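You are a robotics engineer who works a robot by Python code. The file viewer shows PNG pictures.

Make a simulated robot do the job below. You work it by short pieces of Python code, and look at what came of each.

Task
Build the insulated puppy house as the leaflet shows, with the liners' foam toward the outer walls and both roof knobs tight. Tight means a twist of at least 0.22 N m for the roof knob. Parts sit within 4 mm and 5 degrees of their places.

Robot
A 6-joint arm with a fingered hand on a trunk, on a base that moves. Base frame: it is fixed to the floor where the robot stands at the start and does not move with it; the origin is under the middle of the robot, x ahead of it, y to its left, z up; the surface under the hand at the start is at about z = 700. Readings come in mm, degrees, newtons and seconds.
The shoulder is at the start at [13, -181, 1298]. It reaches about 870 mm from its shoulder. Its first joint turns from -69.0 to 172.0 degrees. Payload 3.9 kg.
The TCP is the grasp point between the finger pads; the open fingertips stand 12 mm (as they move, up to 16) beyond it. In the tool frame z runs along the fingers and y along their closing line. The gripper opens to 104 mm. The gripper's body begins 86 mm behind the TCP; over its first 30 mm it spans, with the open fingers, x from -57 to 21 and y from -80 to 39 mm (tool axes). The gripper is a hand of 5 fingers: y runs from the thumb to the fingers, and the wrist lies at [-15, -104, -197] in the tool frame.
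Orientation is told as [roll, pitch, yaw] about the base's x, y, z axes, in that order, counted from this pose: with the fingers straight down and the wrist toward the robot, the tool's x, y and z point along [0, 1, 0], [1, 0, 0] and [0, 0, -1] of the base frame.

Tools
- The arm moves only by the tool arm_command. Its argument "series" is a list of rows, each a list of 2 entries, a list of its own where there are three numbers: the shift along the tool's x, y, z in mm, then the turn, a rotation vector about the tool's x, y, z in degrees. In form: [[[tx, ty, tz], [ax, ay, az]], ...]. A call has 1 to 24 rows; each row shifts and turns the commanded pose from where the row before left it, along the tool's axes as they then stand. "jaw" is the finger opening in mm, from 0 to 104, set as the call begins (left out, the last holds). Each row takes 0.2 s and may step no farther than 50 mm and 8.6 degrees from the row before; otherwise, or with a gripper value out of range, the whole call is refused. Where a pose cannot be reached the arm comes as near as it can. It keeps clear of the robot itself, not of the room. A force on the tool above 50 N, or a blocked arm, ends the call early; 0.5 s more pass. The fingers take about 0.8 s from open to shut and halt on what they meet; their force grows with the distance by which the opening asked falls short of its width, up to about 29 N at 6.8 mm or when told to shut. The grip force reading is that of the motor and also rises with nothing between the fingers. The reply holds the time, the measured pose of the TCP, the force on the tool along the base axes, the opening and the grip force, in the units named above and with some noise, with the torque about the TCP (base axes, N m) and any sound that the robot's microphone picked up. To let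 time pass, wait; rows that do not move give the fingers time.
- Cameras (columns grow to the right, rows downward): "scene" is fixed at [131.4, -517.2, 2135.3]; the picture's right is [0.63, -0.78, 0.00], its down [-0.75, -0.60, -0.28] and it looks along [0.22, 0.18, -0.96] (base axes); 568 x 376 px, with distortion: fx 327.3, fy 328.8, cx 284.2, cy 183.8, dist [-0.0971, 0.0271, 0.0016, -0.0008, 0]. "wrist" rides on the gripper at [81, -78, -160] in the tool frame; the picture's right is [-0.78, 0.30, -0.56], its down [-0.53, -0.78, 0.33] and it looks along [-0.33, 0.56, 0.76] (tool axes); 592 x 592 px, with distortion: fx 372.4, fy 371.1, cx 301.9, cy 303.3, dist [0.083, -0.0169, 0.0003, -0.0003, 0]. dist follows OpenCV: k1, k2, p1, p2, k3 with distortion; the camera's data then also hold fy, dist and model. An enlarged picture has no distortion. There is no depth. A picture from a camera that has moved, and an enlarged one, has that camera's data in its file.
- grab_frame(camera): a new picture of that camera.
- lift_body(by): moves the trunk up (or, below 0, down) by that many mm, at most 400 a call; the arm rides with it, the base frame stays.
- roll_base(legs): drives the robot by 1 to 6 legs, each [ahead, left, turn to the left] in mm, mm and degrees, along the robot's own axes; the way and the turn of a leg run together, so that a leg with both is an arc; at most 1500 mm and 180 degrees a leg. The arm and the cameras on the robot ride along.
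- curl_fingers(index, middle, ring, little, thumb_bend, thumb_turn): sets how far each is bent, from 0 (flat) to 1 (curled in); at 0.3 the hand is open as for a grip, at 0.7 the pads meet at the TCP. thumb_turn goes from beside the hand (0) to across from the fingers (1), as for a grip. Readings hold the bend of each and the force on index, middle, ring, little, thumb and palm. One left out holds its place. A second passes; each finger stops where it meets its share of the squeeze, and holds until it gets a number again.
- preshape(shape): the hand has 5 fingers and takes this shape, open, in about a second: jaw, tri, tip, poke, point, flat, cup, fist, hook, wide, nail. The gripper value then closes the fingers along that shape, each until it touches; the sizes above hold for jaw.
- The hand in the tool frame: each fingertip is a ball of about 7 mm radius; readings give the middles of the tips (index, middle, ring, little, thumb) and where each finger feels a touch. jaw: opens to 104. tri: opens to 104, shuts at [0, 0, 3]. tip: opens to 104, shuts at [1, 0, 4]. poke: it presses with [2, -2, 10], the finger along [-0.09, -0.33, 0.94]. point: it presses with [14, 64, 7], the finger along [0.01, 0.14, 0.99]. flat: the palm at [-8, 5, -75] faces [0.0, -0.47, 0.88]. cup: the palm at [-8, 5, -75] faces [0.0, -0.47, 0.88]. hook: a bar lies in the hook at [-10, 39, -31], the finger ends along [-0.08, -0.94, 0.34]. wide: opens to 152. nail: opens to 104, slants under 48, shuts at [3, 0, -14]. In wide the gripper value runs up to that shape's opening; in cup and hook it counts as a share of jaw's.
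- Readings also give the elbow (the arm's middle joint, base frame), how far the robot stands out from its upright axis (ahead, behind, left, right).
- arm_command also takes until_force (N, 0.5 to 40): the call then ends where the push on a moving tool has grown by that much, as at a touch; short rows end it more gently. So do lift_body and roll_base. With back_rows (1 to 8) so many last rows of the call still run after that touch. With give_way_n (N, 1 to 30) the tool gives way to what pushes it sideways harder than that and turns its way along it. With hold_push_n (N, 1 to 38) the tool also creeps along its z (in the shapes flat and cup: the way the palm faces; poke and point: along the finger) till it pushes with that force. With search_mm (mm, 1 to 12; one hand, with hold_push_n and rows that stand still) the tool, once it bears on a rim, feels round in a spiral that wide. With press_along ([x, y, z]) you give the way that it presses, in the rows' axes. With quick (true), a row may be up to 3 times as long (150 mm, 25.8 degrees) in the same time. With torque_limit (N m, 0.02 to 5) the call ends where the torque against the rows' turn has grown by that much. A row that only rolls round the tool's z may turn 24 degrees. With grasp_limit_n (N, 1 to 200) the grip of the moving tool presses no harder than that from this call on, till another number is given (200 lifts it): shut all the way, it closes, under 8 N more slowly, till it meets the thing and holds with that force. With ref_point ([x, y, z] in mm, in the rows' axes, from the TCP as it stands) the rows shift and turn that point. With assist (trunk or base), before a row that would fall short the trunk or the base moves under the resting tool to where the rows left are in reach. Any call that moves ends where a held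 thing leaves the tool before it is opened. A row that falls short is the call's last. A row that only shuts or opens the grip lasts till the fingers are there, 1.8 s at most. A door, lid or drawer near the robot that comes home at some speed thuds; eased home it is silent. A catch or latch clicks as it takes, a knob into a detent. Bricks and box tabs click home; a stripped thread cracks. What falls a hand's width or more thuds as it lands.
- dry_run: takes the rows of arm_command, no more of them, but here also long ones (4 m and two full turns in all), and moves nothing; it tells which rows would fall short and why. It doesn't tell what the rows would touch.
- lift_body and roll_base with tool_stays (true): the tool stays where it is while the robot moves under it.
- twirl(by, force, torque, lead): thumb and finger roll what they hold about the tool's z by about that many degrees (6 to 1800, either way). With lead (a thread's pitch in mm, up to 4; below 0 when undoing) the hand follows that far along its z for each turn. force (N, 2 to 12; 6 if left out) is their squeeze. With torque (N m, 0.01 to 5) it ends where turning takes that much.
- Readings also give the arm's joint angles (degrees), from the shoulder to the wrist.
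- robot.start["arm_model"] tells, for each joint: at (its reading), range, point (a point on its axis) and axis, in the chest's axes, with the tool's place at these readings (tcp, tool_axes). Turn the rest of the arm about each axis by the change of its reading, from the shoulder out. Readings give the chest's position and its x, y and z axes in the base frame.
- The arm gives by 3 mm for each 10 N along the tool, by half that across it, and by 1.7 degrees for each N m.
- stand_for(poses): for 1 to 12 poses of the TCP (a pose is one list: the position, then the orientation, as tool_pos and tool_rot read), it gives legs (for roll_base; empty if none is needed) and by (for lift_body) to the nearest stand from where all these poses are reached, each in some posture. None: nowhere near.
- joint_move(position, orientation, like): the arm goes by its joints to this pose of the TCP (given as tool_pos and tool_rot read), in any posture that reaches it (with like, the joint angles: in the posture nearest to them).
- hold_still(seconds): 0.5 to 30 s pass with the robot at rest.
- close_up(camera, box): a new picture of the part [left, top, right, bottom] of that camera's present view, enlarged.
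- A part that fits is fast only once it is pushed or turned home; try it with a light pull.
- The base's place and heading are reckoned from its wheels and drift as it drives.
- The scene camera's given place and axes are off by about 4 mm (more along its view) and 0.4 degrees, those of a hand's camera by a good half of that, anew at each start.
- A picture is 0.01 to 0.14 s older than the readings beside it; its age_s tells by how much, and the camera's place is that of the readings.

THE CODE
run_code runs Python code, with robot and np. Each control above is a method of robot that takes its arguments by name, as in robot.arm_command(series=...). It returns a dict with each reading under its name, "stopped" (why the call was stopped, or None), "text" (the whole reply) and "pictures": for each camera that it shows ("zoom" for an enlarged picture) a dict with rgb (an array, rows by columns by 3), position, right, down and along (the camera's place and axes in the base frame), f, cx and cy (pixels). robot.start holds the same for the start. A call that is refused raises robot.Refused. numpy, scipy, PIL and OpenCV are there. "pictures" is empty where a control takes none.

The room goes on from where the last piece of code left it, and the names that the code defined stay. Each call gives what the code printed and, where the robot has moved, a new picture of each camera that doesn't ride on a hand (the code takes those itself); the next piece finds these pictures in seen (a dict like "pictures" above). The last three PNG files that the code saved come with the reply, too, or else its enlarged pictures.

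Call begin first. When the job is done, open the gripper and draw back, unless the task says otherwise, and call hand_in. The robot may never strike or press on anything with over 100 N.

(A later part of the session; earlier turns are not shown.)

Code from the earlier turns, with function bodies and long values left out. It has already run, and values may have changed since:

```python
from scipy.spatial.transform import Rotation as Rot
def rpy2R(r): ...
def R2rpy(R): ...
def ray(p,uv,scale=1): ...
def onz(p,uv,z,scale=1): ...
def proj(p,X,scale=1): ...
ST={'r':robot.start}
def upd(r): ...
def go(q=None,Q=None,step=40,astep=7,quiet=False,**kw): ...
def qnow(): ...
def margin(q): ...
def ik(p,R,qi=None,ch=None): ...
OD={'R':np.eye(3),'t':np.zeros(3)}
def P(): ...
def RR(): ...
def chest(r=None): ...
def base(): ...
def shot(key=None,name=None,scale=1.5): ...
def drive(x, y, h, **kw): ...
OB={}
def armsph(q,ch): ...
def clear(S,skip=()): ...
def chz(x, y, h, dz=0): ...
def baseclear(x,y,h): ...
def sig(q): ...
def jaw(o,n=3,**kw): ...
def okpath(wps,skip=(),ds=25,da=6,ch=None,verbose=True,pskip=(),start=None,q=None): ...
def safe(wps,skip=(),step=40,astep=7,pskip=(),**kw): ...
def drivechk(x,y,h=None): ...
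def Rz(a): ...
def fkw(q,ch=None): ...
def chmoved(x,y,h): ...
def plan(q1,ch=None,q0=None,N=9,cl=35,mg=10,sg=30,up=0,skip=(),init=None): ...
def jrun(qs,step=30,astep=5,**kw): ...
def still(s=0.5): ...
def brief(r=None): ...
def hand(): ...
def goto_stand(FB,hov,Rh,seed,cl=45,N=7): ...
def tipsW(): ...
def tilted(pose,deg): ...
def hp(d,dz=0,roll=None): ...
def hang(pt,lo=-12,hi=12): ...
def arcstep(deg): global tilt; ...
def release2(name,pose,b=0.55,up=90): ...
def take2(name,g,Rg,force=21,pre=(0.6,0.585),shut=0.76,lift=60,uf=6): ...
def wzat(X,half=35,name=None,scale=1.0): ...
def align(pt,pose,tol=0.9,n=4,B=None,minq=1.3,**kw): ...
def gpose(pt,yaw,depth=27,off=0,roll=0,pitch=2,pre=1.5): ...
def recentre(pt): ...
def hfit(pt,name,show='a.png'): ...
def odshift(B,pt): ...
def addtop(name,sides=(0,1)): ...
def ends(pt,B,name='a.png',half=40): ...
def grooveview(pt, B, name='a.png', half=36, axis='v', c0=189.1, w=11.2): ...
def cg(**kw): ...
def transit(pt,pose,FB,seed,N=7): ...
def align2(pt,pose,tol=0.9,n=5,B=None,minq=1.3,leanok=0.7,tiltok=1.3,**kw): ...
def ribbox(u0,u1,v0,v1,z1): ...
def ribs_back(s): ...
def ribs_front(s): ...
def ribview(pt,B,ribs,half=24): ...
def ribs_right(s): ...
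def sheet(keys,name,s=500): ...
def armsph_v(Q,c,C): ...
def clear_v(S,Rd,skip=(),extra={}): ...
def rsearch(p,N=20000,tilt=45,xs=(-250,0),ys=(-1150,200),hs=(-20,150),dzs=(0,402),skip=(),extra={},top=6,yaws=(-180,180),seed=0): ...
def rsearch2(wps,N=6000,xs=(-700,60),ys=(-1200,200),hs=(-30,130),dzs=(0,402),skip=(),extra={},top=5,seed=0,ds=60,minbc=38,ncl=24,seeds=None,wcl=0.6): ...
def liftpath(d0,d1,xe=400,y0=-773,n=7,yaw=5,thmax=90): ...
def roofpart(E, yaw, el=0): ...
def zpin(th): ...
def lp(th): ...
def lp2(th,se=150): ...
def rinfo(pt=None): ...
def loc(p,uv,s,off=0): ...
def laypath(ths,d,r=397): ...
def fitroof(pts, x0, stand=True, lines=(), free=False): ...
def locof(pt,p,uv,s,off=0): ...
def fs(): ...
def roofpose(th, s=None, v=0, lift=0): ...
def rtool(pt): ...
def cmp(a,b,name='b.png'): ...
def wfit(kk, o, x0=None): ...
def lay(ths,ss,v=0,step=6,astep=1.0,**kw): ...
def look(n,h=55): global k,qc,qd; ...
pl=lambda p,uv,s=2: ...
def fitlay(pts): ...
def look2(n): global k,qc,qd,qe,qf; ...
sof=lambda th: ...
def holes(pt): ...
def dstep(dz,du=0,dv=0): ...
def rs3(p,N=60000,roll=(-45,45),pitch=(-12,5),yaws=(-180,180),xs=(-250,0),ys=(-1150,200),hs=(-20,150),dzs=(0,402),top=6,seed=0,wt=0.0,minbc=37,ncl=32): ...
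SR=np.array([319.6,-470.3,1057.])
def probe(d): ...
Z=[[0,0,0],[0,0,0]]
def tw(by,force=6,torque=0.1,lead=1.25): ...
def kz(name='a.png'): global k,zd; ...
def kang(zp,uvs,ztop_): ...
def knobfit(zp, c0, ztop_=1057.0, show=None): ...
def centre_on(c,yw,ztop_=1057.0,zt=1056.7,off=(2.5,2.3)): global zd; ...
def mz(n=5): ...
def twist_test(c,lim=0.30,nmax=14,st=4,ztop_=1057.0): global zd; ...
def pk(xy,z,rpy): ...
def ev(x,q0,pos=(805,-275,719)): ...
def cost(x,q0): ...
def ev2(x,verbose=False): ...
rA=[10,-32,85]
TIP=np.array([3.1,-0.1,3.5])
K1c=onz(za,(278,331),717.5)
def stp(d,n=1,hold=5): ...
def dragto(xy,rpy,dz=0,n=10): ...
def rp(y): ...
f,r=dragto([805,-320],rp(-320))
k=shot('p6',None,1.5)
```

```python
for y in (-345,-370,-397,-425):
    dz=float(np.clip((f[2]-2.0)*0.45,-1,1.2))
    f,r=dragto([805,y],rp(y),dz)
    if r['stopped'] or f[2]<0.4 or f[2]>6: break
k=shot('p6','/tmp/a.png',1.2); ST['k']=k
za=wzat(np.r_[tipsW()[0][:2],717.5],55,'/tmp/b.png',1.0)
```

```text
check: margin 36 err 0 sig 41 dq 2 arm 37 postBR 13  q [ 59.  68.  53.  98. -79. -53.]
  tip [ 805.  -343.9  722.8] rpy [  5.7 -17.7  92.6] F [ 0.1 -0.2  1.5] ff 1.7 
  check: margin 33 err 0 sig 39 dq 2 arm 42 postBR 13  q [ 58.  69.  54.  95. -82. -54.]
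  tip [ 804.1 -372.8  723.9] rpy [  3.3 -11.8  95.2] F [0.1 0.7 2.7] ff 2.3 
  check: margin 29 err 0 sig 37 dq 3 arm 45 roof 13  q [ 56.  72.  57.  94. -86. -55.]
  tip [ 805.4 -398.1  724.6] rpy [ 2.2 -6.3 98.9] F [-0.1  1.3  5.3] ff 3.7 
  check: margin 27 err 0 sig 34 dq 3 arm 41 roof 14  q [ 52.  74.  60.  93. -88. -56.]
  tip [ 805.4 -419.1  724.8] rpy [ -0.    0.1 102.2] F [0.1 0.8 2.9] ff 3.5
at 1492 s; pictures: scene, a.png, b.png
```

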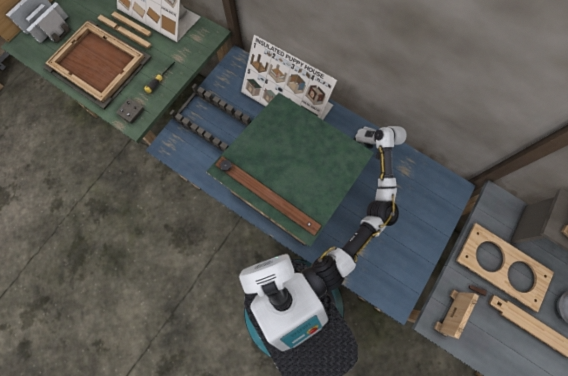

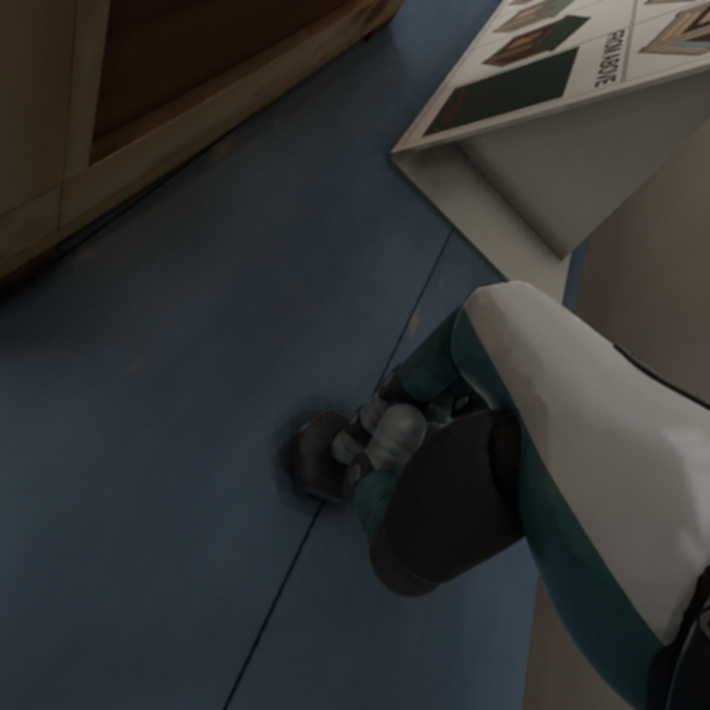

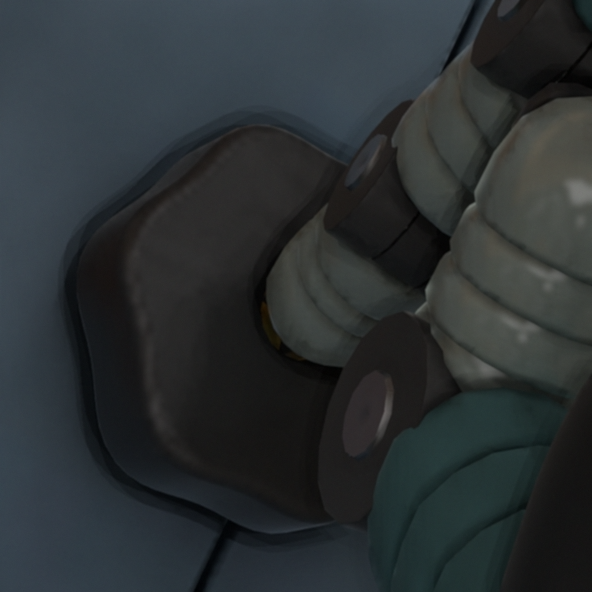

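```python
print(ST['r']['text'])
f,r=stp([0,0,4],4)
f,r=stp([0,0,26],4)
k=shot('p7','/tmp/a.png',1.2); ST['k']=k
za=wzat(np.array([805,-420,717.5]),55,'/tmp/b.png',1.0)
```

```text
time_s: 1492.4
tool_pos: [805.4, -312.6, 727.5]
tool_rot: [0.0, 0.1, 106.5]
wrist_force: [-1.1, 1.1, 3.1]
mean force: [0.06, 0.85, 2.9]
moment: [0.02, 0.01, -0.04]
opening: 0.2
grasp_force: 0.0
shape: poke
bend: [0.71, 0.93, 0.95, 0.96, 1.0, 1.0]
finger forces: [3.5, 0.0, 0.0, 0.0, 0.1, 0.1]
fingertips: [[1.4, 1.6, 2.7], [-9.4, -4.2, -46.7], [-24.6, -6.8, -54.9], [-36.6, -9.2, -62.6], [6.3, -3.0, -41.4]]
touch: [[5.4, 4.2, 11.3], -, -, -, -]
joint angles: [50.5, 74.9, 0.0, 61.6, 94.0, -87.5, -54.8]
elbow: [583.4, -580.4, 878.2]
joints allow a turn about the tool's z of: [10.0, -10.0]
trunk travel left (down, up): [-75.0, 382.0]
robot x, y, heading: [52.0, -631.0, 76.2]
stands out: [536.0, 325.0, 291.0, 775.0]
chest position: [74.5, -560.2, 952.0]
chest axes: [[0.219, 0.9025, -0.3709], [-0.9714, 0.2374, 0.0043], [0.092, 0.3593, 0.9287]]
stops so far: 1
  tip [ 802.6 -420.   726.6] F [-0.1 -0.4 -0.1] ff 0.0 
  tip [ 804.  -421.3  754.4] F [-0.1 -0.1  0. ] ff 0.0
at 1496 s; pictures: scene, a.png, b.png
```

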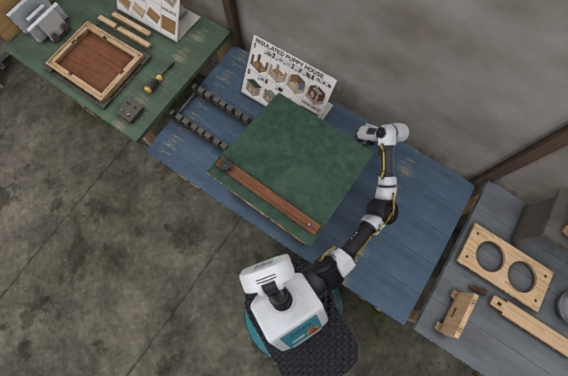

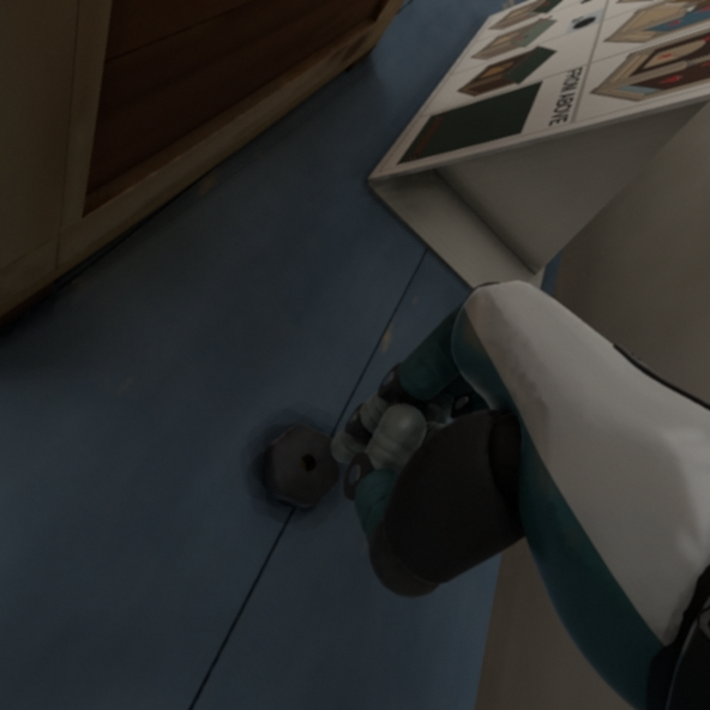

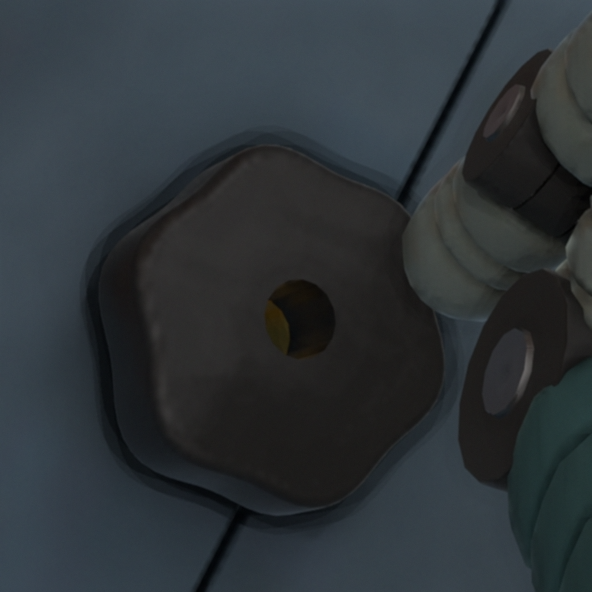

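```python
c1=onz(za,(301,318),717.5); print(c1)
for uv in [(264,147),(140,243),(170,432),(318,503),(441,390),(405,207)]:
    X=onz(za,uv,716.5)-c1; print(uv,np.hypot(*X[:2]).round(1),np.degrees(np.arctan2(X[1],X[0])).round(1))
```

```text
[ 806.1 -421.4  717.5]
(264, 147) 19.5 138.2
(140, 243) 20.0 -164.7
(170, 432) 19.3 -104.0
(318, 503) 19.5 -46.5
(441, 390) 19.7 15.3
(405, 207) 19.7 80.2
at 1496 s; pictures: none, as the robot has not moved
```

```python
upd(robot.preshape(shape='tip')); jaw(54,5); hand()
Rg=rpy2R([0,0,105]); g=np.r_[c1[:2],735]-Rg@np.r_[2.5,2.3,0]
print(okpath([(g,Rg),(g-[0,0,24],Rg)]))
safe([(g,Rg)],step=8,astep=2); still()
k=shot('p8','/tmp/a.png',1.2); ST['k']=k
za=wzat(np.r_[c1[:2],722],65,'/tmp/b.png',1.0); print(tipsW())
```

```text
open 52.4 g 0.1 ff [0.0, 0.0, 0.0, 0.1, 0.0, 0.1] touch None
  check: margin 21 err 0 sig 34 dq 5 arm 29 roof 13  q [ 55.  71.  56.  89. -91. -61.]
True
  check: margin 21 err 0 sig 34 dq 5 arm 29 roof 13  q [ 59.  71.  56.  88. -94. -60.]
t 1500.6 W [ 808.4 -422.9  734.4] H [ 324.9 -155.5  734.4] rpy [  0.2   0.1 104.6] F [-0.9  0.2 -0.1] M [0.01, 0.02, 0.0] open 52.4 g 0.1  
[[ 800.3 -388.8  731. ]
 [ 818.7 -424.4  781.1]
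 [ 834.1 -423.1  789.2]
 [ 846.7 -421.3  796.6]
 [ 817.8 -456.4  731.8]]
at 1501 s; pictures: scene, a.png, b.png
```

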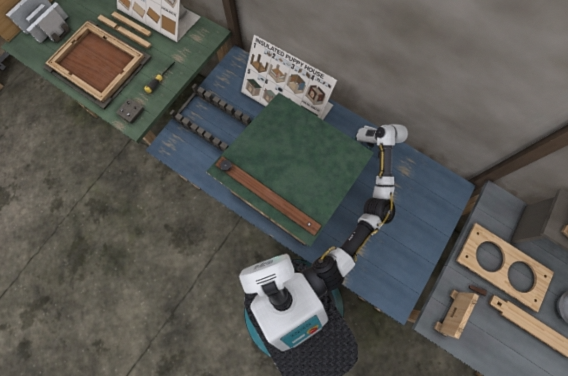

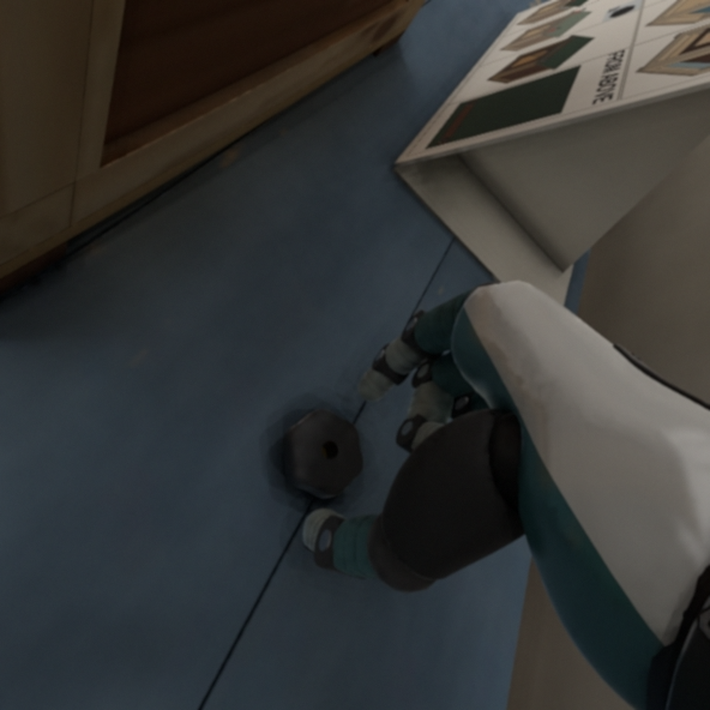

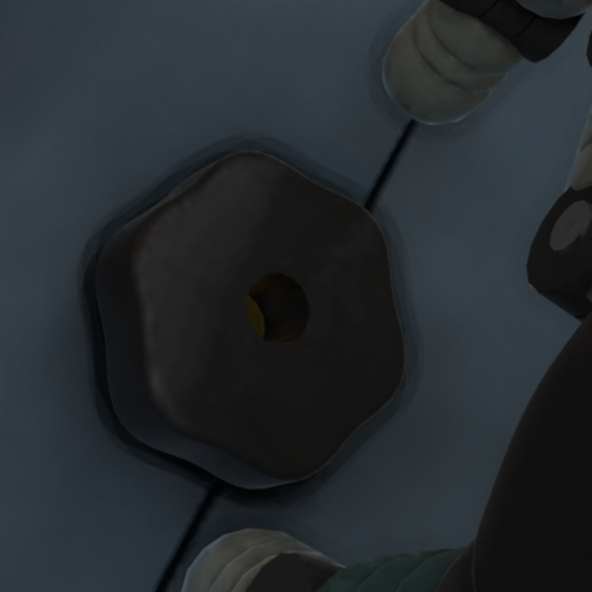

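```python
c1=onz(za,(278,307),717.5); print(c1)
g=np.r_[c1[:2],713.0]-Rg@np.r_[2.0,1.5,0]
go(g+[0,0,8],Rg,step=5,quiet=True); go(g,Rg,step=2,until_force=3); still()
k=shot('p8'); ST['k']=k
za=wzat(np.r_[c1[:2],715],70,'/tmp/b.png',1.0); print(P(),tipsW()[[0,4]])
```

```text
[ 806.1 -421.5  717.5]
t 1503.5 W [ 808.1 -422.3  711.6] H [ 324.7 -155.   711.6] rpy [ -0.2  -0.1 105. ] F [-0.4 -0.3 -0.5] M [0.0, -0.01, -0.04] open 52.4 g 0.1  
[ 808.  -422.4  711.5] [[ 799.7 -388.4  708.3]
 [ 817.6 -455.9  708.7]]
at 1504 s; pictures: scene, b.png
```

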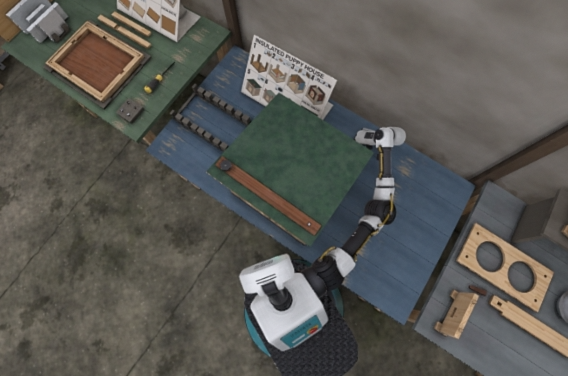

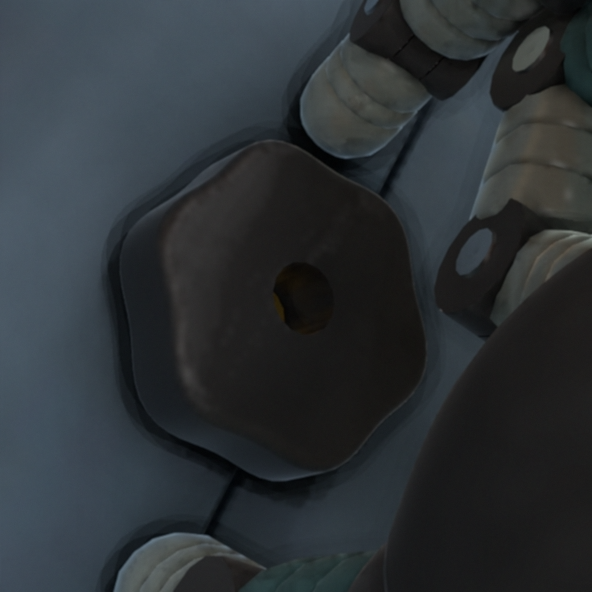

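```python
go(P()+[-0.5,0,0.8],Rg,step=2,quiet=True)
upd(robot.arm_command(series=[Z]*10,jaw=0,grasp_limit_n=8)); hand(); brief(); gz=P()[2]; print(tipsW()[[0,4]])
k=shot('p8'); ST['k']=k; za0=wzat(P(),70,'/tmp/a.png',1.0)
```

```text
open 33.8 g 7.8 ff [6.4, 0.1, 0.0, 0.1, 6.3, 0.0] touch [[1.0, 20.2, 4.3], None, None, None, [2.4, -19.1, 2.6]]
t 1507.3 W [ 808.  -422.6  713.7] H [ 324.5 -155.3  713.7] rpy [ -0.1  -0.1 105. ] F [ 0.1 -0.1 -0.5] M [-0.04, 0.03, -0.01] open 33.8 g 7.8  
   !! mean force: [0.02, -0.16, 0.25]
[[ 801.1 -399.   709.8]
 [ 813.7 -445.4  710.7]]
at 1507 s; pictures: scene, a.png
```

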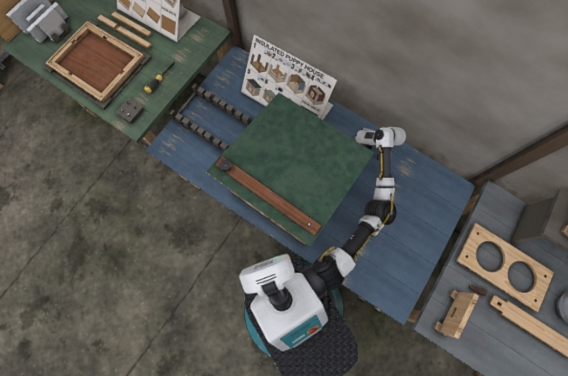

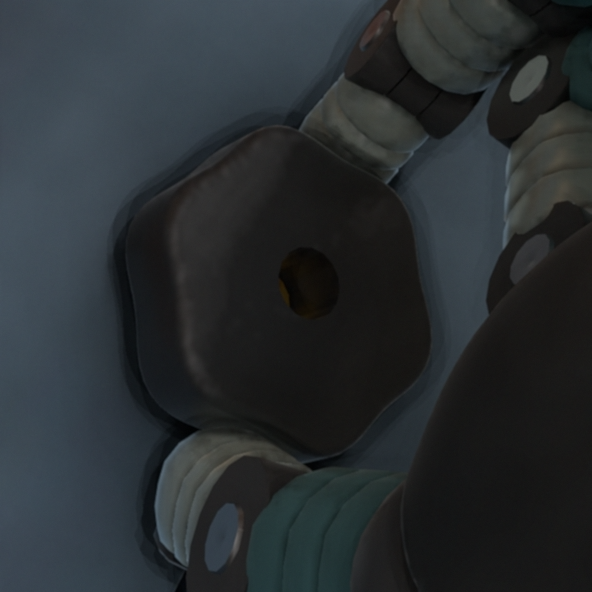

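```python
hk=onz(za0,(308,283),717.5); HK=RR().T@(hk-P()); print('hole top in tool',HK)
safe([(P()+[0,0,35],Rg)],step=6); still(); hand()
k=shot('p9','/tmp/b.png',1.2); ST['k']=k; za1=wzat(P(),70,'/tmp/a.png',1.0)
print(base(),qnow(),chest)
```

```text
hole top in tool [ 1.3  1.2 -3.8]
  check: margin 19 err 0 sig 34 dq 4 arm 31 roof 13  q [ 61.  71.  57.  87. -96. -59.]
t 1509.2 W [ 806.7 -422.4  748.4] H [ 323.2 -155.   748.4] rpy [  0.   0. 105.] F [-0.3  0.6 -0.2] M [0.02, 0.0, -0.01] open 34.2 g 7.6  
  open 34.2 g 7.9 ff [6.6, 0.0, 0.0, 0.0, 6.3, 0.0] touch [[1.1, 19.3, 3.8], None, None, None, [1.7, -18.9, 2.8]]
[  32.1 -681.9   71.9] [ 58.7  72.6  59.   89.1 -94.6 -57.1] <function chest at 0x7f1398d1a2a0>
at 1510 s; pictures: scene, b.png, a.png
```

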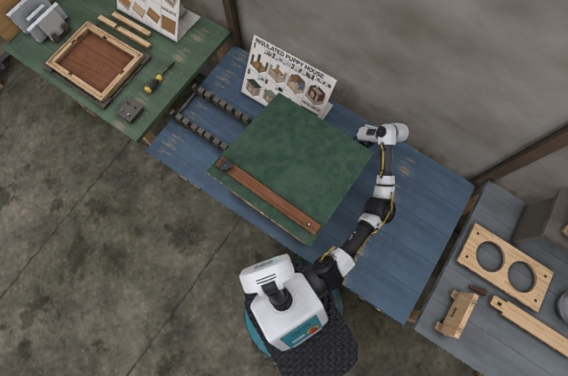

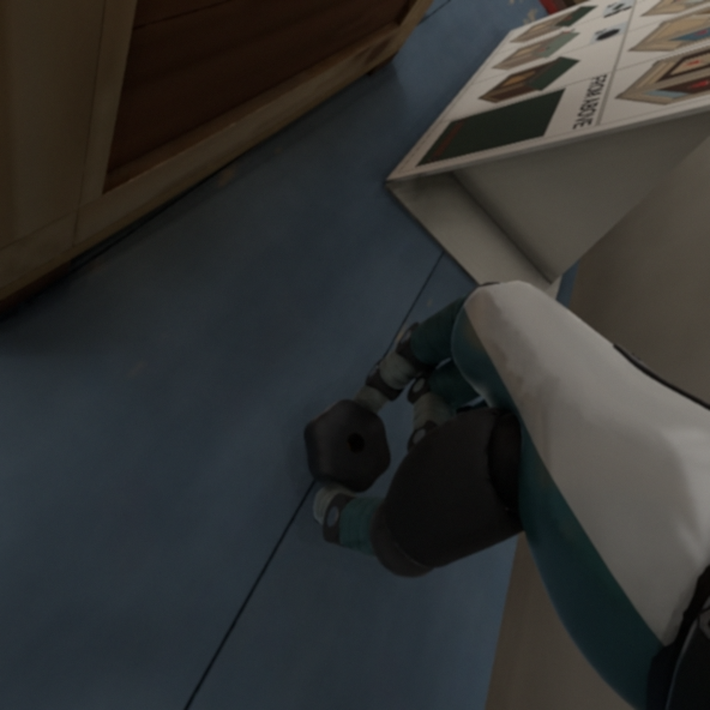

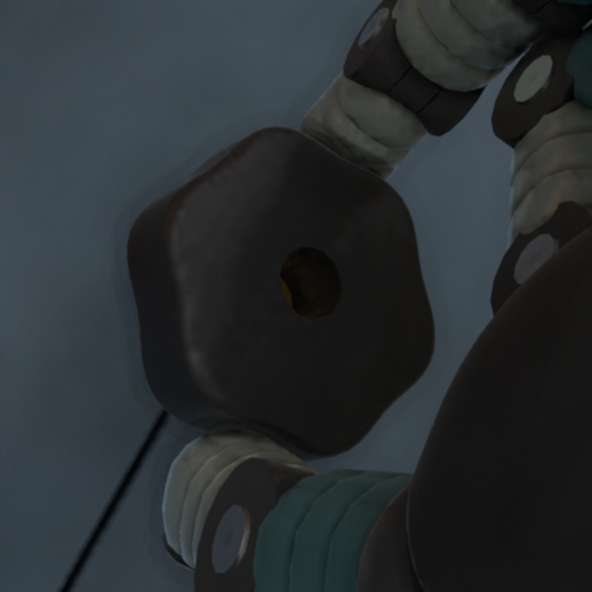

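```python
b=base()
for h in (65,60,55,50): print(h); drivechk(b[0],b[1],h)
print(list(OB))
c,C=chest()
def chk2(h,x,y):
    G=Rz(h-b[2]); m=(1e9,'',0); bc=1e9
    for t in np.linspace(0,1,30):
        xy=b[:2]+(np.array([x,y])-b[:2])*t; ch=(G@(c-np.r_[b[:2],0])+np.r_[xy,0],G@C); m=min(m,clear(armsph(qnow(),ch),('table',))); bc=min(bc,baseclear(*xy,h))
    print(h,x,y,m,bc)
for h in (55,50,47): chk2(h,-650,-750); chk2(h,-650,-700)
print(armsph(qnow(),chest()).round())
```

```text
65
drive: arm 29 roof 13 part 1000000000  base 41
60
drive: arm 29 roof 13 part 1000000000  base 40
55
drive: arm 29 roof 13 part 1000000000  base 39
50
drive: arm 29 roof 13 part 1000000000  base 39
['table', 'wall', 'green', 'grey', 'leaflet', 'postFL', 'ribFL', 'studL', 'postBL', 'ribBL', 'sillL', 'postFR', 'ribFR', 'studR', 'postBR', 'ribBR', 'sillR', 'sillF', 'sillB', 'deck', 'LR', 'LF', 'LB', 'WR', 'WB', 'WD', 'WF', 'roof', 'rack', 'knobL']
55 -650 -750 (119.3955606335343, 'wall', 26) 39.596881834924545
55 -650 -700 (119.3955606335343, 'wall', 26) 39.596881834924545
50 -650 -750 (93.3252823316923, 'grey', 8) 39.404784538789954
50 -650 -700 (93.3252823316923, 'grey', 8) 39.404784538789954
47 -650 -750 (69.76544854975306, 'grey', 8) 38.71609569334697
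47 -650 -700 (69.76544854975306, 'grey', 8) 38.71609569334697
[[ 241. -632.  938.   50.]
 [ 306. -635.  925.   50.]
 [ 371. -639.  913.   50.]
 [ 436. -642.  901.   50.]
 [ 502. -646.  888.   50.]
 [ 567. -650.  876.   50.]
 [ 565. -637.  861.   64.]
 [ 569. -662.  891.   64.]
 [ 588. -664.  860.   56.]
 [ 622. -636.  879.   56.]
 [ 656. -607.  898.   56.]
 [ 656. -607.  898.   42.]
 [ 693. -577.  918.   42.]
 [ 729. -547.  938.   42.]
 [ 766. -516.  959.   42.]
 [ 802. -486.  979.   42.]
 [ 802. -486.  979.   50.]
 [ 824. -502.  963.   50.]
 [ 845. -517.  948.   50.]
 [ 847. -523.  956.   48.]
 [ 840. -499.  922.   48.]
 [ 834. -474.  888.   48.]
 [ 834. -475.  900.   48.]
 [ 840. -499.  930.   45.]
 [ 826. -435.  855.   42.]
 [ 820. -411.  830.   36.]
 [ 836. -407.  830.   30.]
 [ 803. -416.  830.   28.]
 [ 818. -474.  835.   24.]
 [ 815. -461.  800.   16.]
 [ 744. -521.  916.   22.]
 [ 776. -519.  922.   18.]
 [ 800. -386.  798.   14.]
 [ 819. -381.  798.   14.]
 [ 836. -377.  805.   14.]]
at 1510 s; pictures: none, as the robot has not moved
```

```python
drive(b[0],b[1],53); hand()
```

```text
t 1511.2 W [ 848.3 -684.9  748. ] H [ 350.5 -419.4  748. ] rpy [ 0.1  0.1 86.1] F [-0.2  0.6 -0.4] M [-0.01, -0.03, 0.02] open 34.2 g 7.2  
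base [  34.4 -675.4   53. ] stands out [536.0, 320.0, 292.0, 780.0]
  open 34.2 g 7.2 ff [6.7, 0.0, 0.0, 0.0, 6.3, 0.0] touch [[1.2, 19.4, 4.0], None, None, None, [1.2, -18.7, 2.8]]
at 1511 s; pictures: scene
```

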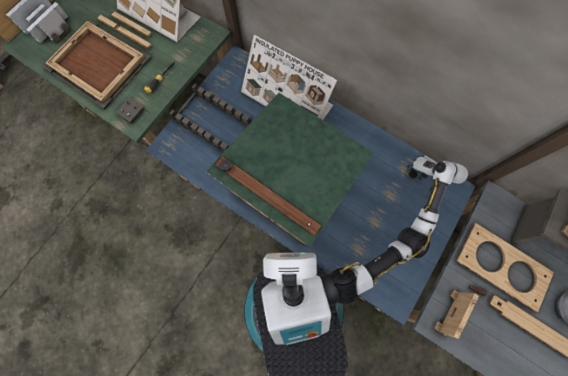

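```python
if drivechk(-650,-750)>20: drive(-650,-750,53)
hand(); print(qnow())
```

```text
drive: arm 84 table 33 part 1000000000  base 37
t 1515.1 W [ 163.  -749.2  748.1] H [-337.4 -446.2  748.1] rpy [ 0.2  0.  86.4] F [-0.3  0.2  0.3] M [0.0, 0.01, 0.0] open 34.2 g 7.4  
base [-651.2 -744.5   53.4] stands out [537.0, 284.0, 284.0, 780.0]
  open 34.2 g 7.4 ff [6.6, 0.0, 0.0, 0.1, 6.4, 0.0] touch [[2.8, 19.9, 3.9], None, None, None, [1.2, -19.0, 2.8]]
[ 58.6  72.6  59.1  89.1 -94.7 -57. ]
at 1515 s; pictures: scene
```

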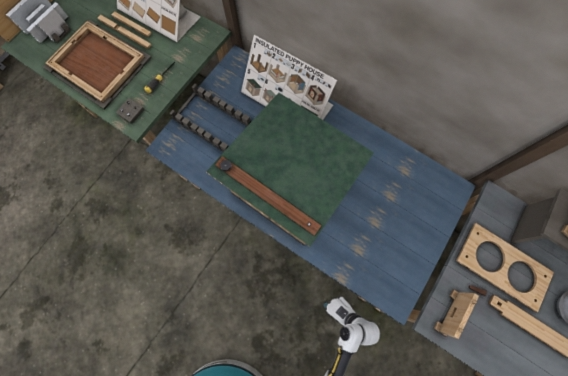

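```python
qT=np.array([69,35,98,7,-96,24.])
qs=plan(qT,N=9,cl=45)
for q in qs:
    p,R=fkw(q); print(q.round(),p.round(),R2rpy(R).round(),'sig %.0f'%sig(q)[0],'%.0f %s'%clear(armsph(q,chest()))[:2])
```

```text
[ 60.  69.  63.  81. -95. -49.] [ 161. -728.  740.] [ 1.  4. 82.] sig 42 93 table
[ 61.  65.  67.  73. -95. -41.] [ 163. -706.  736.] [-0.  8. 76.] sig 49 85 table
[ 62.  61.  71.  64. -95. -33.] [ 164. -683.  737.] [-2. 10. 70.] sig 57 84 table
[ 63.  58.  75.  56. -95. -25.] [ 165. -658.  743.] [-5. 10. 63.] sig 65 89 table
[ 64.  54.  79.  48. -95. -16.] [ 165. -633.  754.] [-7.  8. 56.] sig 73 98 table
[ 65.  50.  82.  40. -95.  -8.] [ 163. -608.  769.] [-9.  5. 49.] sig 82 114 table
[ 66.  46.  86.  32. -96.  -0.] [ 159. -584.  788.] [-9.  1. 42.] sig 90 113 postFR
[ 67.  43.  90.  23. -96.   8.] [ 154. -561.  812.] [-8. -5. 35.] sig 99 112 postFR
[ 68.  39.  94.  15. -96.  16.] [ 145. -541.  839.] [ -5. -11.  27.] sig 108 118 postFR
[ 69.  35.  98.   7. -96.  24.] [ 135. -525.  868.] [  0. -18.  18.] sig 116 131 postFR
at 1515 s; pictures: none, as the robot has not moved
```

```python
jrun(qs,step=30,astep=5); hand(); print(qnow())
b=base()
q=qnow()
for dz in (384,300,200,100,15):
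    ch=chz(*b,dz); p=P()+[0,0,384-dz]; q,e=ik(p,RR(),q,ch); print(dz,p.round(),q.round(),'e %.1f'%e,'m %.0f'%margin(q),'%.0f %s'%clear(armsph(q,ch))[:2])
```

```text
check: margin 19 err 0 sig 35 dq 4 arm 83 table 34  q [ 69.  35.  98.   7. -95.  24.]
t 1520.9 W [ 135.2 -527.   866.1] H [-353.  -222.8  866.1] rpy [ -0.1 -18.   18.1] F [-0.8  0.4 -0.3] M [0.03, 0.03, 0.03] open 34.6 g 7.6  
  open 34.6 g 7.6 ff [7.2, 0.0, 0.0, 0.0, 7.2, 0.1] touch [[0.9, 19.4, 3.5], None, None, None, [2.3, -19.8, 3.0]]
[ 68.3  35.1  98.7   6.9 -96.   24.3]
384 [ 135. -527.  866.] [ 68.  37. 100.   9. -96.  26.] e 0.0 m 19 132 postFR
300 [ 135. -527.  950.] [ 63.  32.  92.   4. -91.  23.] e 0.0 m 24 95 roof
200 [ 135. -527. 1050.] [ 58.  27.  82.  -1. -84.  21.] e 0.0 m 31 107 roof
100 [ 135. -527. 1150.] [ 57.  25.  75.  -3. -81.  20.] e 0.0 m 34 176 roof
15 [ 135. -527. 1235.] [ 57.  24.  72.  -4. -79.  20.] e 0.0 m 36 251 roof
at 1521 s; pictures: scene
```

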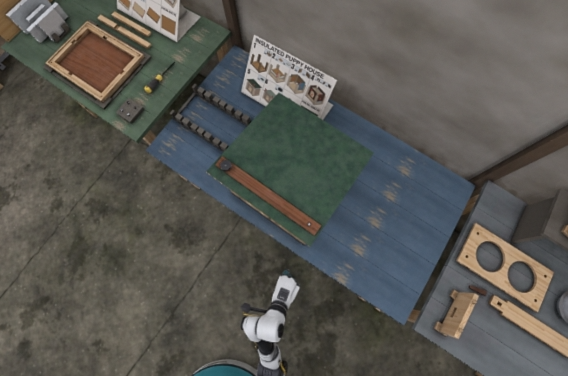

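```python
upd(robot.lift_body(by=369)); brief(); hand(); print(qnow(), ST['r']['trunk travel left (down, up)'])
FB=(-410,-642,50); Rh=rpy2R([0,0,20]); hov=SR+[0,0,90]
ch=chmoved(*FB)
for z in (90,0): 
    qh,e=ik(SR+[0,0,z],Rh,np.array([51,19,68,0,-88,20.]),ch); print(qh,e,margin(qh),sig(qh)[0],clear(armsph(qh,ch)))
```

```text
t 1525.8 W [ 135.5 -526.4 1234.3] H [-352.6 -222.1 1234.3] rpy [  0.4 -18.   18.1] F [ 0.7 -0.3 -0.4] M [0.0, 0.02, -0.02] open 34.4 g 7.6  
  open 34.4 g 7.6 ff [6.6, 0.0, 0.0, 0.0, 6.4, 0.1] touch [[0.5, 18.7, 3.5], None, None, None, [1.9, -20.5, 2.7]]
[ 57.2  23.6  71.9  -4.7 -78.6  20. ] [-444.0, 13.0]
[ 50.2  22.9  76.9   4.5 -93.   18.4] 7.271402024868238e-05 21.963560396464445 122.20003551849767 (125.48633810052829, 'studR', 32)
[ 41.2  22.2  74.5   4.6 -82.1  21.1] 9.895746438067083e-05 32.89448888884702 121.20544964865279 (39.81857029887245, 'studR', 32)
at 1526 s; pictures: scene
```

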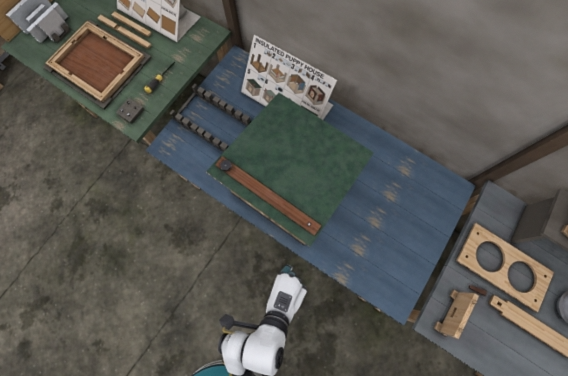

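```python
goto_stand(FB,hov+[-15,0,0],Rh,[51,19,68,0,-88,20]); hand()
k=shot('s1','/tmp/a.png',1.2); ST['k']=k; zd=wzat(SR,60,'/tmp/b.png',1.0); print(proj(zd,SR))
```

```text
hover q [ 48.1  22.5  81.3   4.3 -95.4  19.5] 0.00014586876946799847
  check: margin 20 err 0 sig 119 dq 2 arm 208 roof 33  q [ 48.  23.  81.   5. -95.  20.]
t 1527.8 W [  53.9 -533.1 1145.3] H [-434.5 -224.4 1145.3] rpy [-0.1  0.1 23.4] F [-1.1  0.6 -0.5] M [0.02, -0.02, -0.02] open 34.4 g 7.5  
drive: arm 122 studR 32 part 1000000000  base 476
t 1530.8 W [ 303.4 -471.9 1143.8] H [-182.1 -176.9 1143.8] rpy [-0.1  0.1 20.2] F [-0.4  1.  -0.6] M [0.03, -0.03, -0.01] open 34.4 g 7.3  
base [-413.  -643.9   49.8] stands out [640.0, 312.0, 284.0, 503.0]
  open 34.4 g 7.3 ff [6.7, 0.0, 0.1, 0.0, 6.4, 0.0] touch [[-0.4, 18.2, 4.1], None, None, None, [0.3, -20.0, 2.5]]
[[296.2 298.5]]
at 1531 s; pictures: scene, a.png, b.png
```

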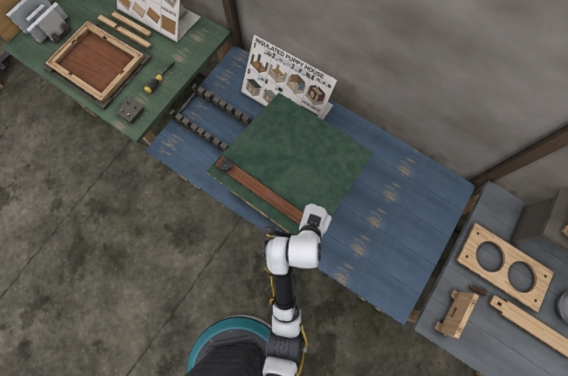

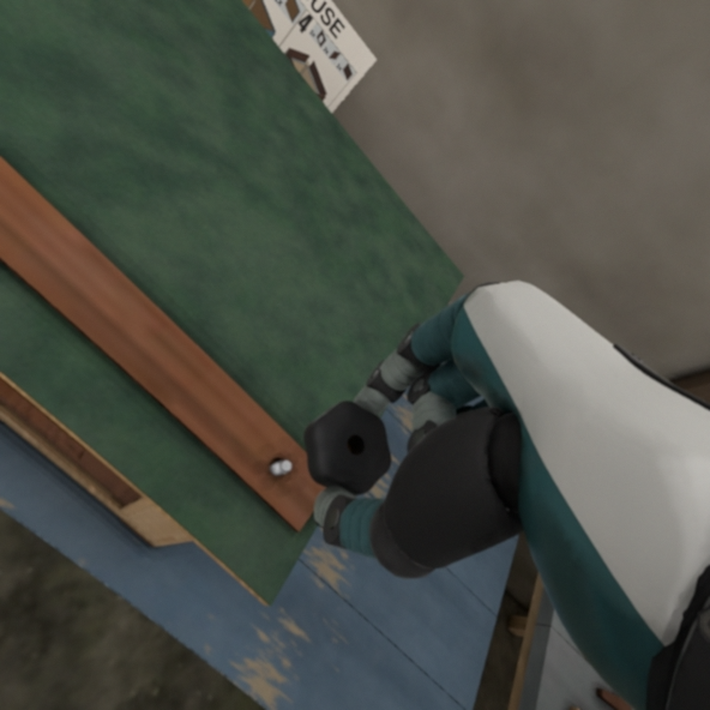

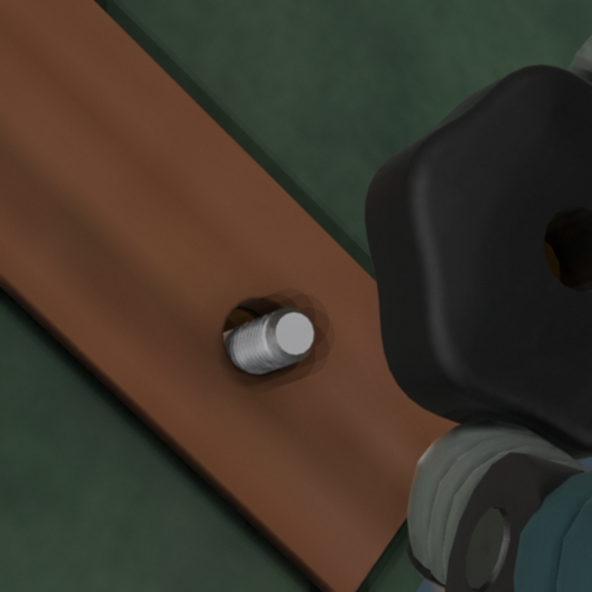

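```python
s1=onz(zd,(295,333),1056.5); r1=ray(zd,(295,333)); print(s1, s1-SR)
OD['t']=OD['t']+np.r_[(SR-s1)[:2],0]
still(0.5); print(P())
safe([(SR+[-5,-6,50],Rh)],step=10,skip=('studR',)); still()
k=shot('s2'); ST['k']=k; zd=wzat((SR+P())/2,70,'/tmp/b.png',1.5); print(proj(zd,SR,1.5),proj(zd,P()+RR()@HK,1.5))
```

```text
[ 316.2 -473.8 1056.5] [-3.4 -3.5 -0.5]
[ 307.1 -468.7 1143.8]
  check: margin 19 err 0 sig 126 dq 3 arm 93 roof 29  q [ 43.  25.  82.   7. -91.  21.]
t 1532.4 W [ 313.2 -475.4 1109.8] H [-172.5 -181.  1109.8] rpy [-0.1  0.2 20.1] F [ 0.4 -1.  -0.4] M [0.01, -0.01, 0.02] open 34.4 g 7.8  
[[315.4 461.1]] [[623.3 413.4]]
at 1533 s; pictures: scene, b.png
```

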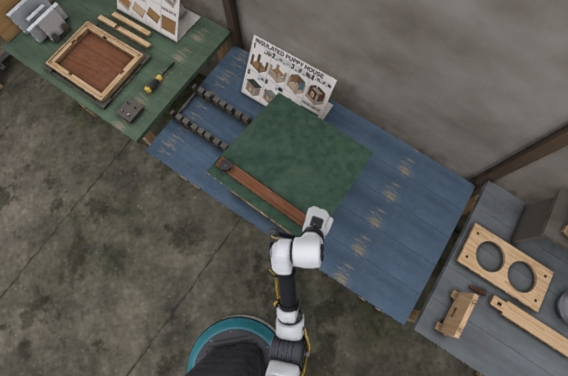

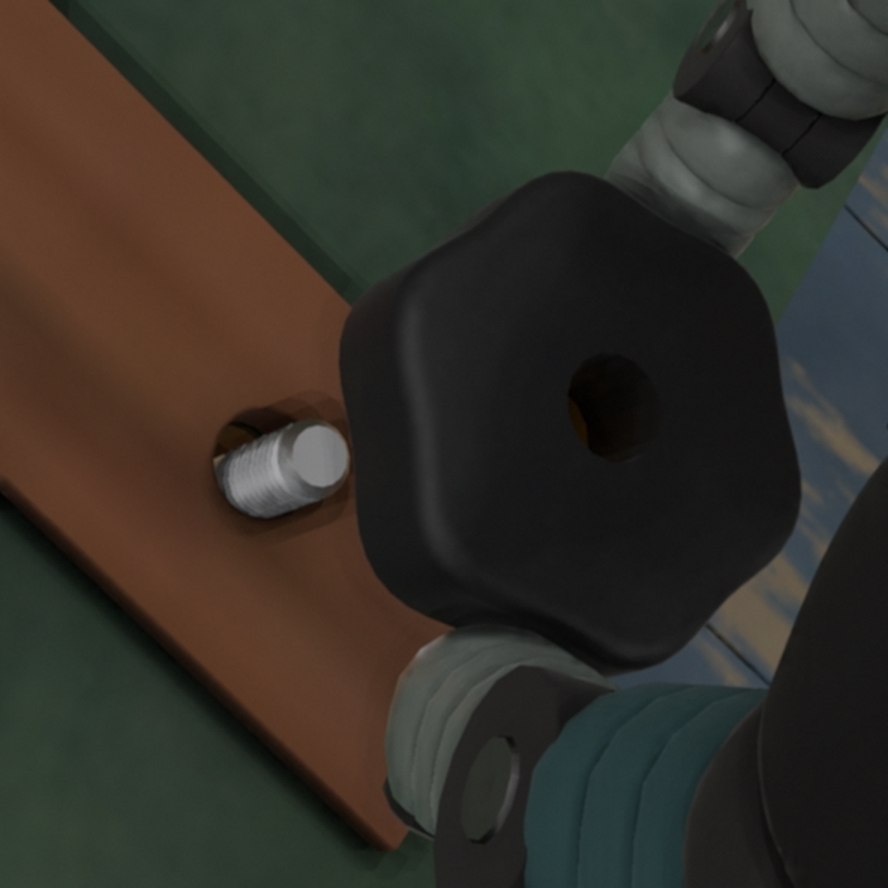

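```python
s2=onz(zd,(320,455),1056.5,1.5); h2=onz(zd,(615,408),P()[2]+3.8,1.5); print(s2,h2,RR().T@(h2-P()))
g=np.r_[(P()+s2-h2)[:2]+[0,-1.0],1070.5]; print(g)
safe([(g+[0,0,10],Rh)],step=6,skip=('studR',)); still(0.5); print(P())
k=shot('s3'); ST['k']=k; zd=wzat(P()-[0,0,10],70,'/tmp/b.png',1.5); print(proj(zd,s2,1.5))
```

```text
[ 320.7 -470.3 1056.5] [ 313.8 -472.9 1113.9] [ 2.1  1.2 -3.8]
[ 320.3 -473.7 1070.5]
  check: margin 24 err 0 sig 124 dq 2 arm 67 roof 29  q [ 41.  24.  79.   7. -86.  21.]
t 1534.6 W [ 321.8 -474.7 1080.7] H [-163.8 -180.7 1080.7] rpy [-0.1 -0.1 19.6] F [-0.9  0.6  0.2] M [0.02, 0.03, 0.01] open 34.4 g 7.8  
[ 321.8 -474.7 1080.7]
[[320.5 453.1]]
at 1535 s; pictures: scene, b.png
```

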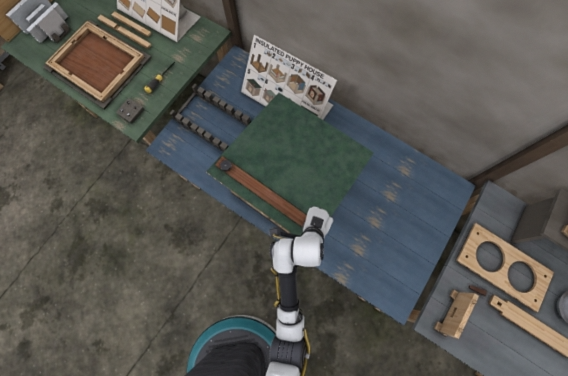

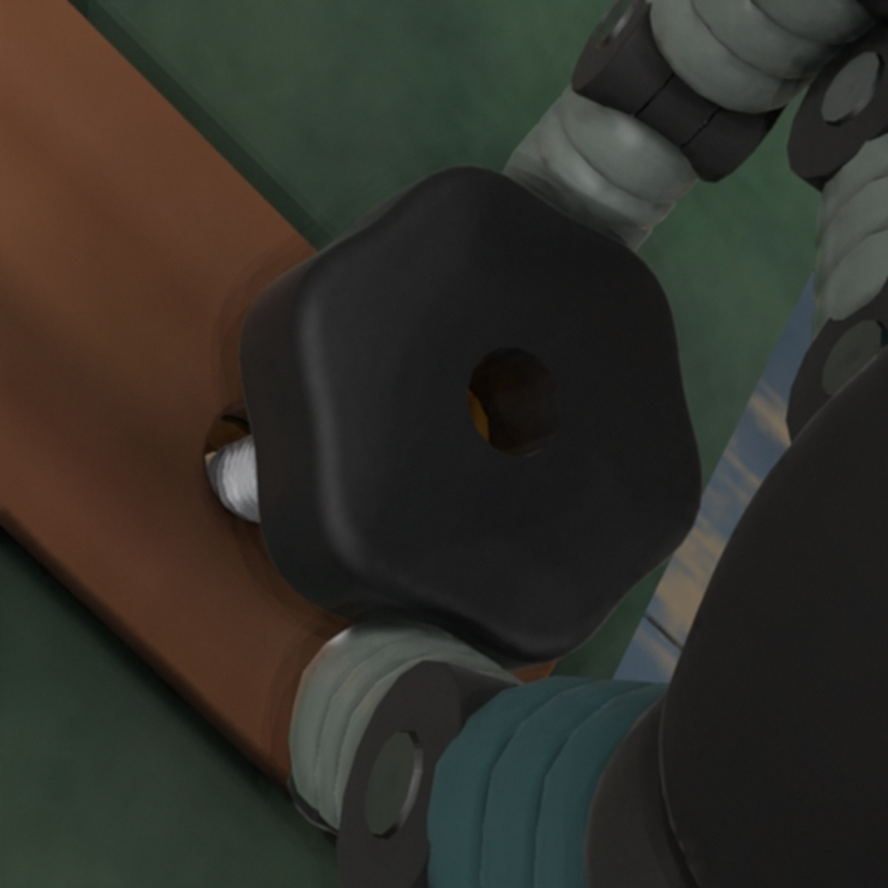

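```python
upd(robot.arm_command(series=[Z]*4,jaw=0,grasp_limit_n=12)); hand()
go(g+[0,0,3],Rh,step=3,quiet=True); still(0.5); print(P()-g)
def stq(d,n=1,hold=4):
    R=RR(); rows=[[[float(x) for x in R.T@np.array(d,float)/n],[0,0,0]]]*n+[[[0,0,0],[0,0,0]]]*hold
    r=upd(robot.arm_command(series=rows)); f=OD['R']@np.array(r['mean force'])
    print('  P',P(),'F',f.round(2),'ff',r['finger forces'][0],r['finger forces'][4],r['stopped'] or ''); return f,r
for i in range(12):
    e=(g-P())[:2]*0.6
    f,r=stq([e[0],e[1],-1.5])
    if f[2]>1.0 or r['stopped']: break
k=shot('s3'); ST['k']=k; zd=wzat(P()-[0,0,5],70,'/tmp/b.png',1.5)
```

```text
open 33.0 g 10.9 ff [9.9, 0.1, 0.1, 0.0, 9.6, 0.0] touch [[1.1, 18.9, 3.4], None, None, None, [1.0, -19.2, 3.2]]
[ 1.2 -1.2  2.9]
  P [ 320.  -473.3 1072.5] F [ 0.  -0.  -0.1] ff 10.2 9.9 
  P [ 320.4 -473.4 1071.3] F [-0.1 -0.3 -0.2] ff 10.2 10.0 
  P [ 320.7 -473.  1069.7] F [ 0.  -0.1 -0.2] ff 10.1 10.0 
  P [ 320.9 -474.  1068.7] F [-0.1  0.3  0.1] ff 10.4 10.1 
  P [ 319.6 -475.2 1066.4] F [1.  0.9 0.2] ff 11.4 9.9 
  P [ 320.1 -473.1 1066. ] F [0.5 1.2 0.5] ff 11.4 10.2 
  P [ 319.6 -472.4 1062.4] F [0.4 1.  0.1] ff 11.0 10.2 
  P [ 320.2 -473.  1062.1] F [-0.2  1.9 -0.5] ff 10.5 9.9 
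  P [ 320.5 -473.5 1061.9] F [-1.1  1.8  1. ] ff 10.7 10.3 
  P [ 320.3 -473.8 1060.7] F [-0.   3.1  2.6] ff 11.4 9.6
at 1550 s; pictures: scene, b.png
```

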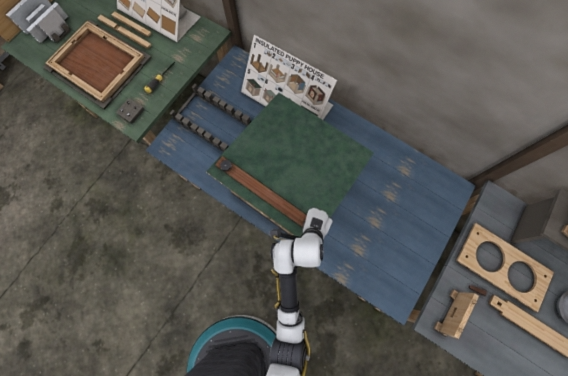

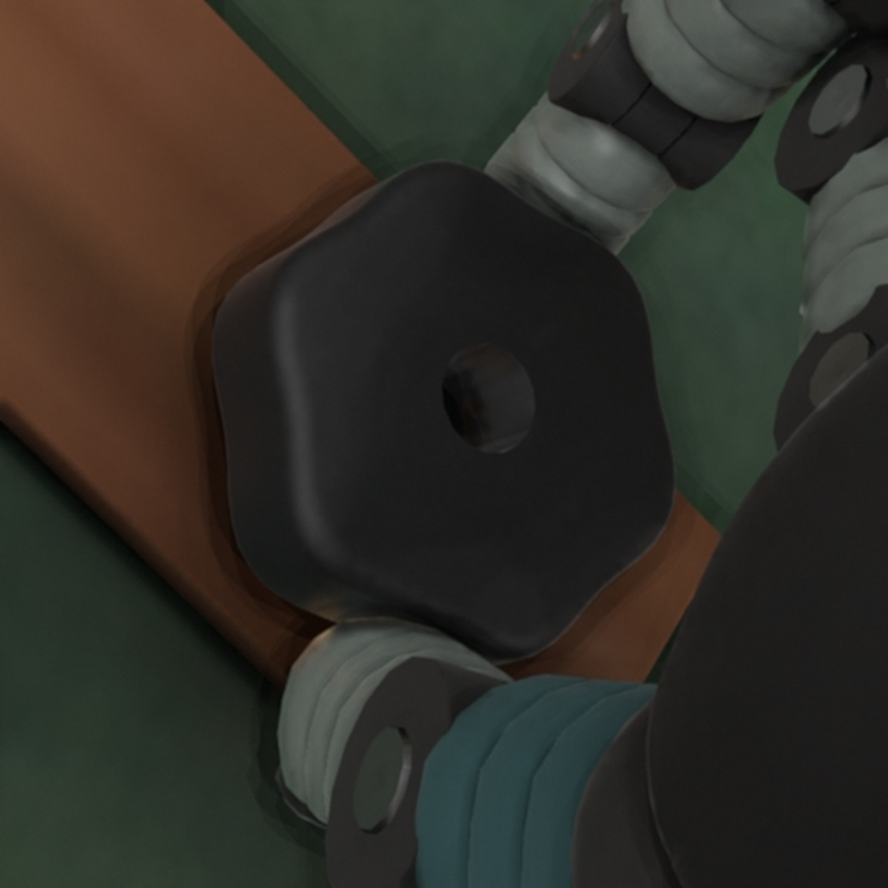

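```python
for i in range(4):
    if np.hypot(*f[:2])<0.8: break
    f,r=stq([0.45*f[0],0.45*f[1],0])
upd(robot.arm_command(series=[Z]*5,hold_push_n=3)); brief(); f,r=stq([0,0,0])
g0=P().copy(); print(g0)
k=shot('s3'); ST['k']=k; zd=wzat(P()-[0,0,5],70,'/tmp/b.png',1.5)
```

```text
P [ 320.4 -473.6 1060.4] F [-0.8  1.9  3.8] ff 11.2 10.6 
  P [ 320.6 -473.4 1060.5] F [-1.3 -0.4  3.5] ff 10.9 12.1 
  P [ 320.4 -473.4 1060.6] F [-0.2 -0.7  3.2] ff 11.4 11.3 
t 1554.1 W [ 320.4 -473.4 1060.6] H [-165.1 -179.4 1060.6] rpy [-0.1 -0.4 20. ] F [0.  0.6 2. ] M [-0.02, -0.04, 0.01] open 33.1 g 11.9  
   !! mean force: [0.53, -0.59, 3.2]
  P [ 320.4 -473.4 1060.6] F [ 0.1 -0.5  2.9] ff 11.4 11.3 
[ 320.4 -473.4 1060.6]
at 1555 s; pictures: scene, b.png
```

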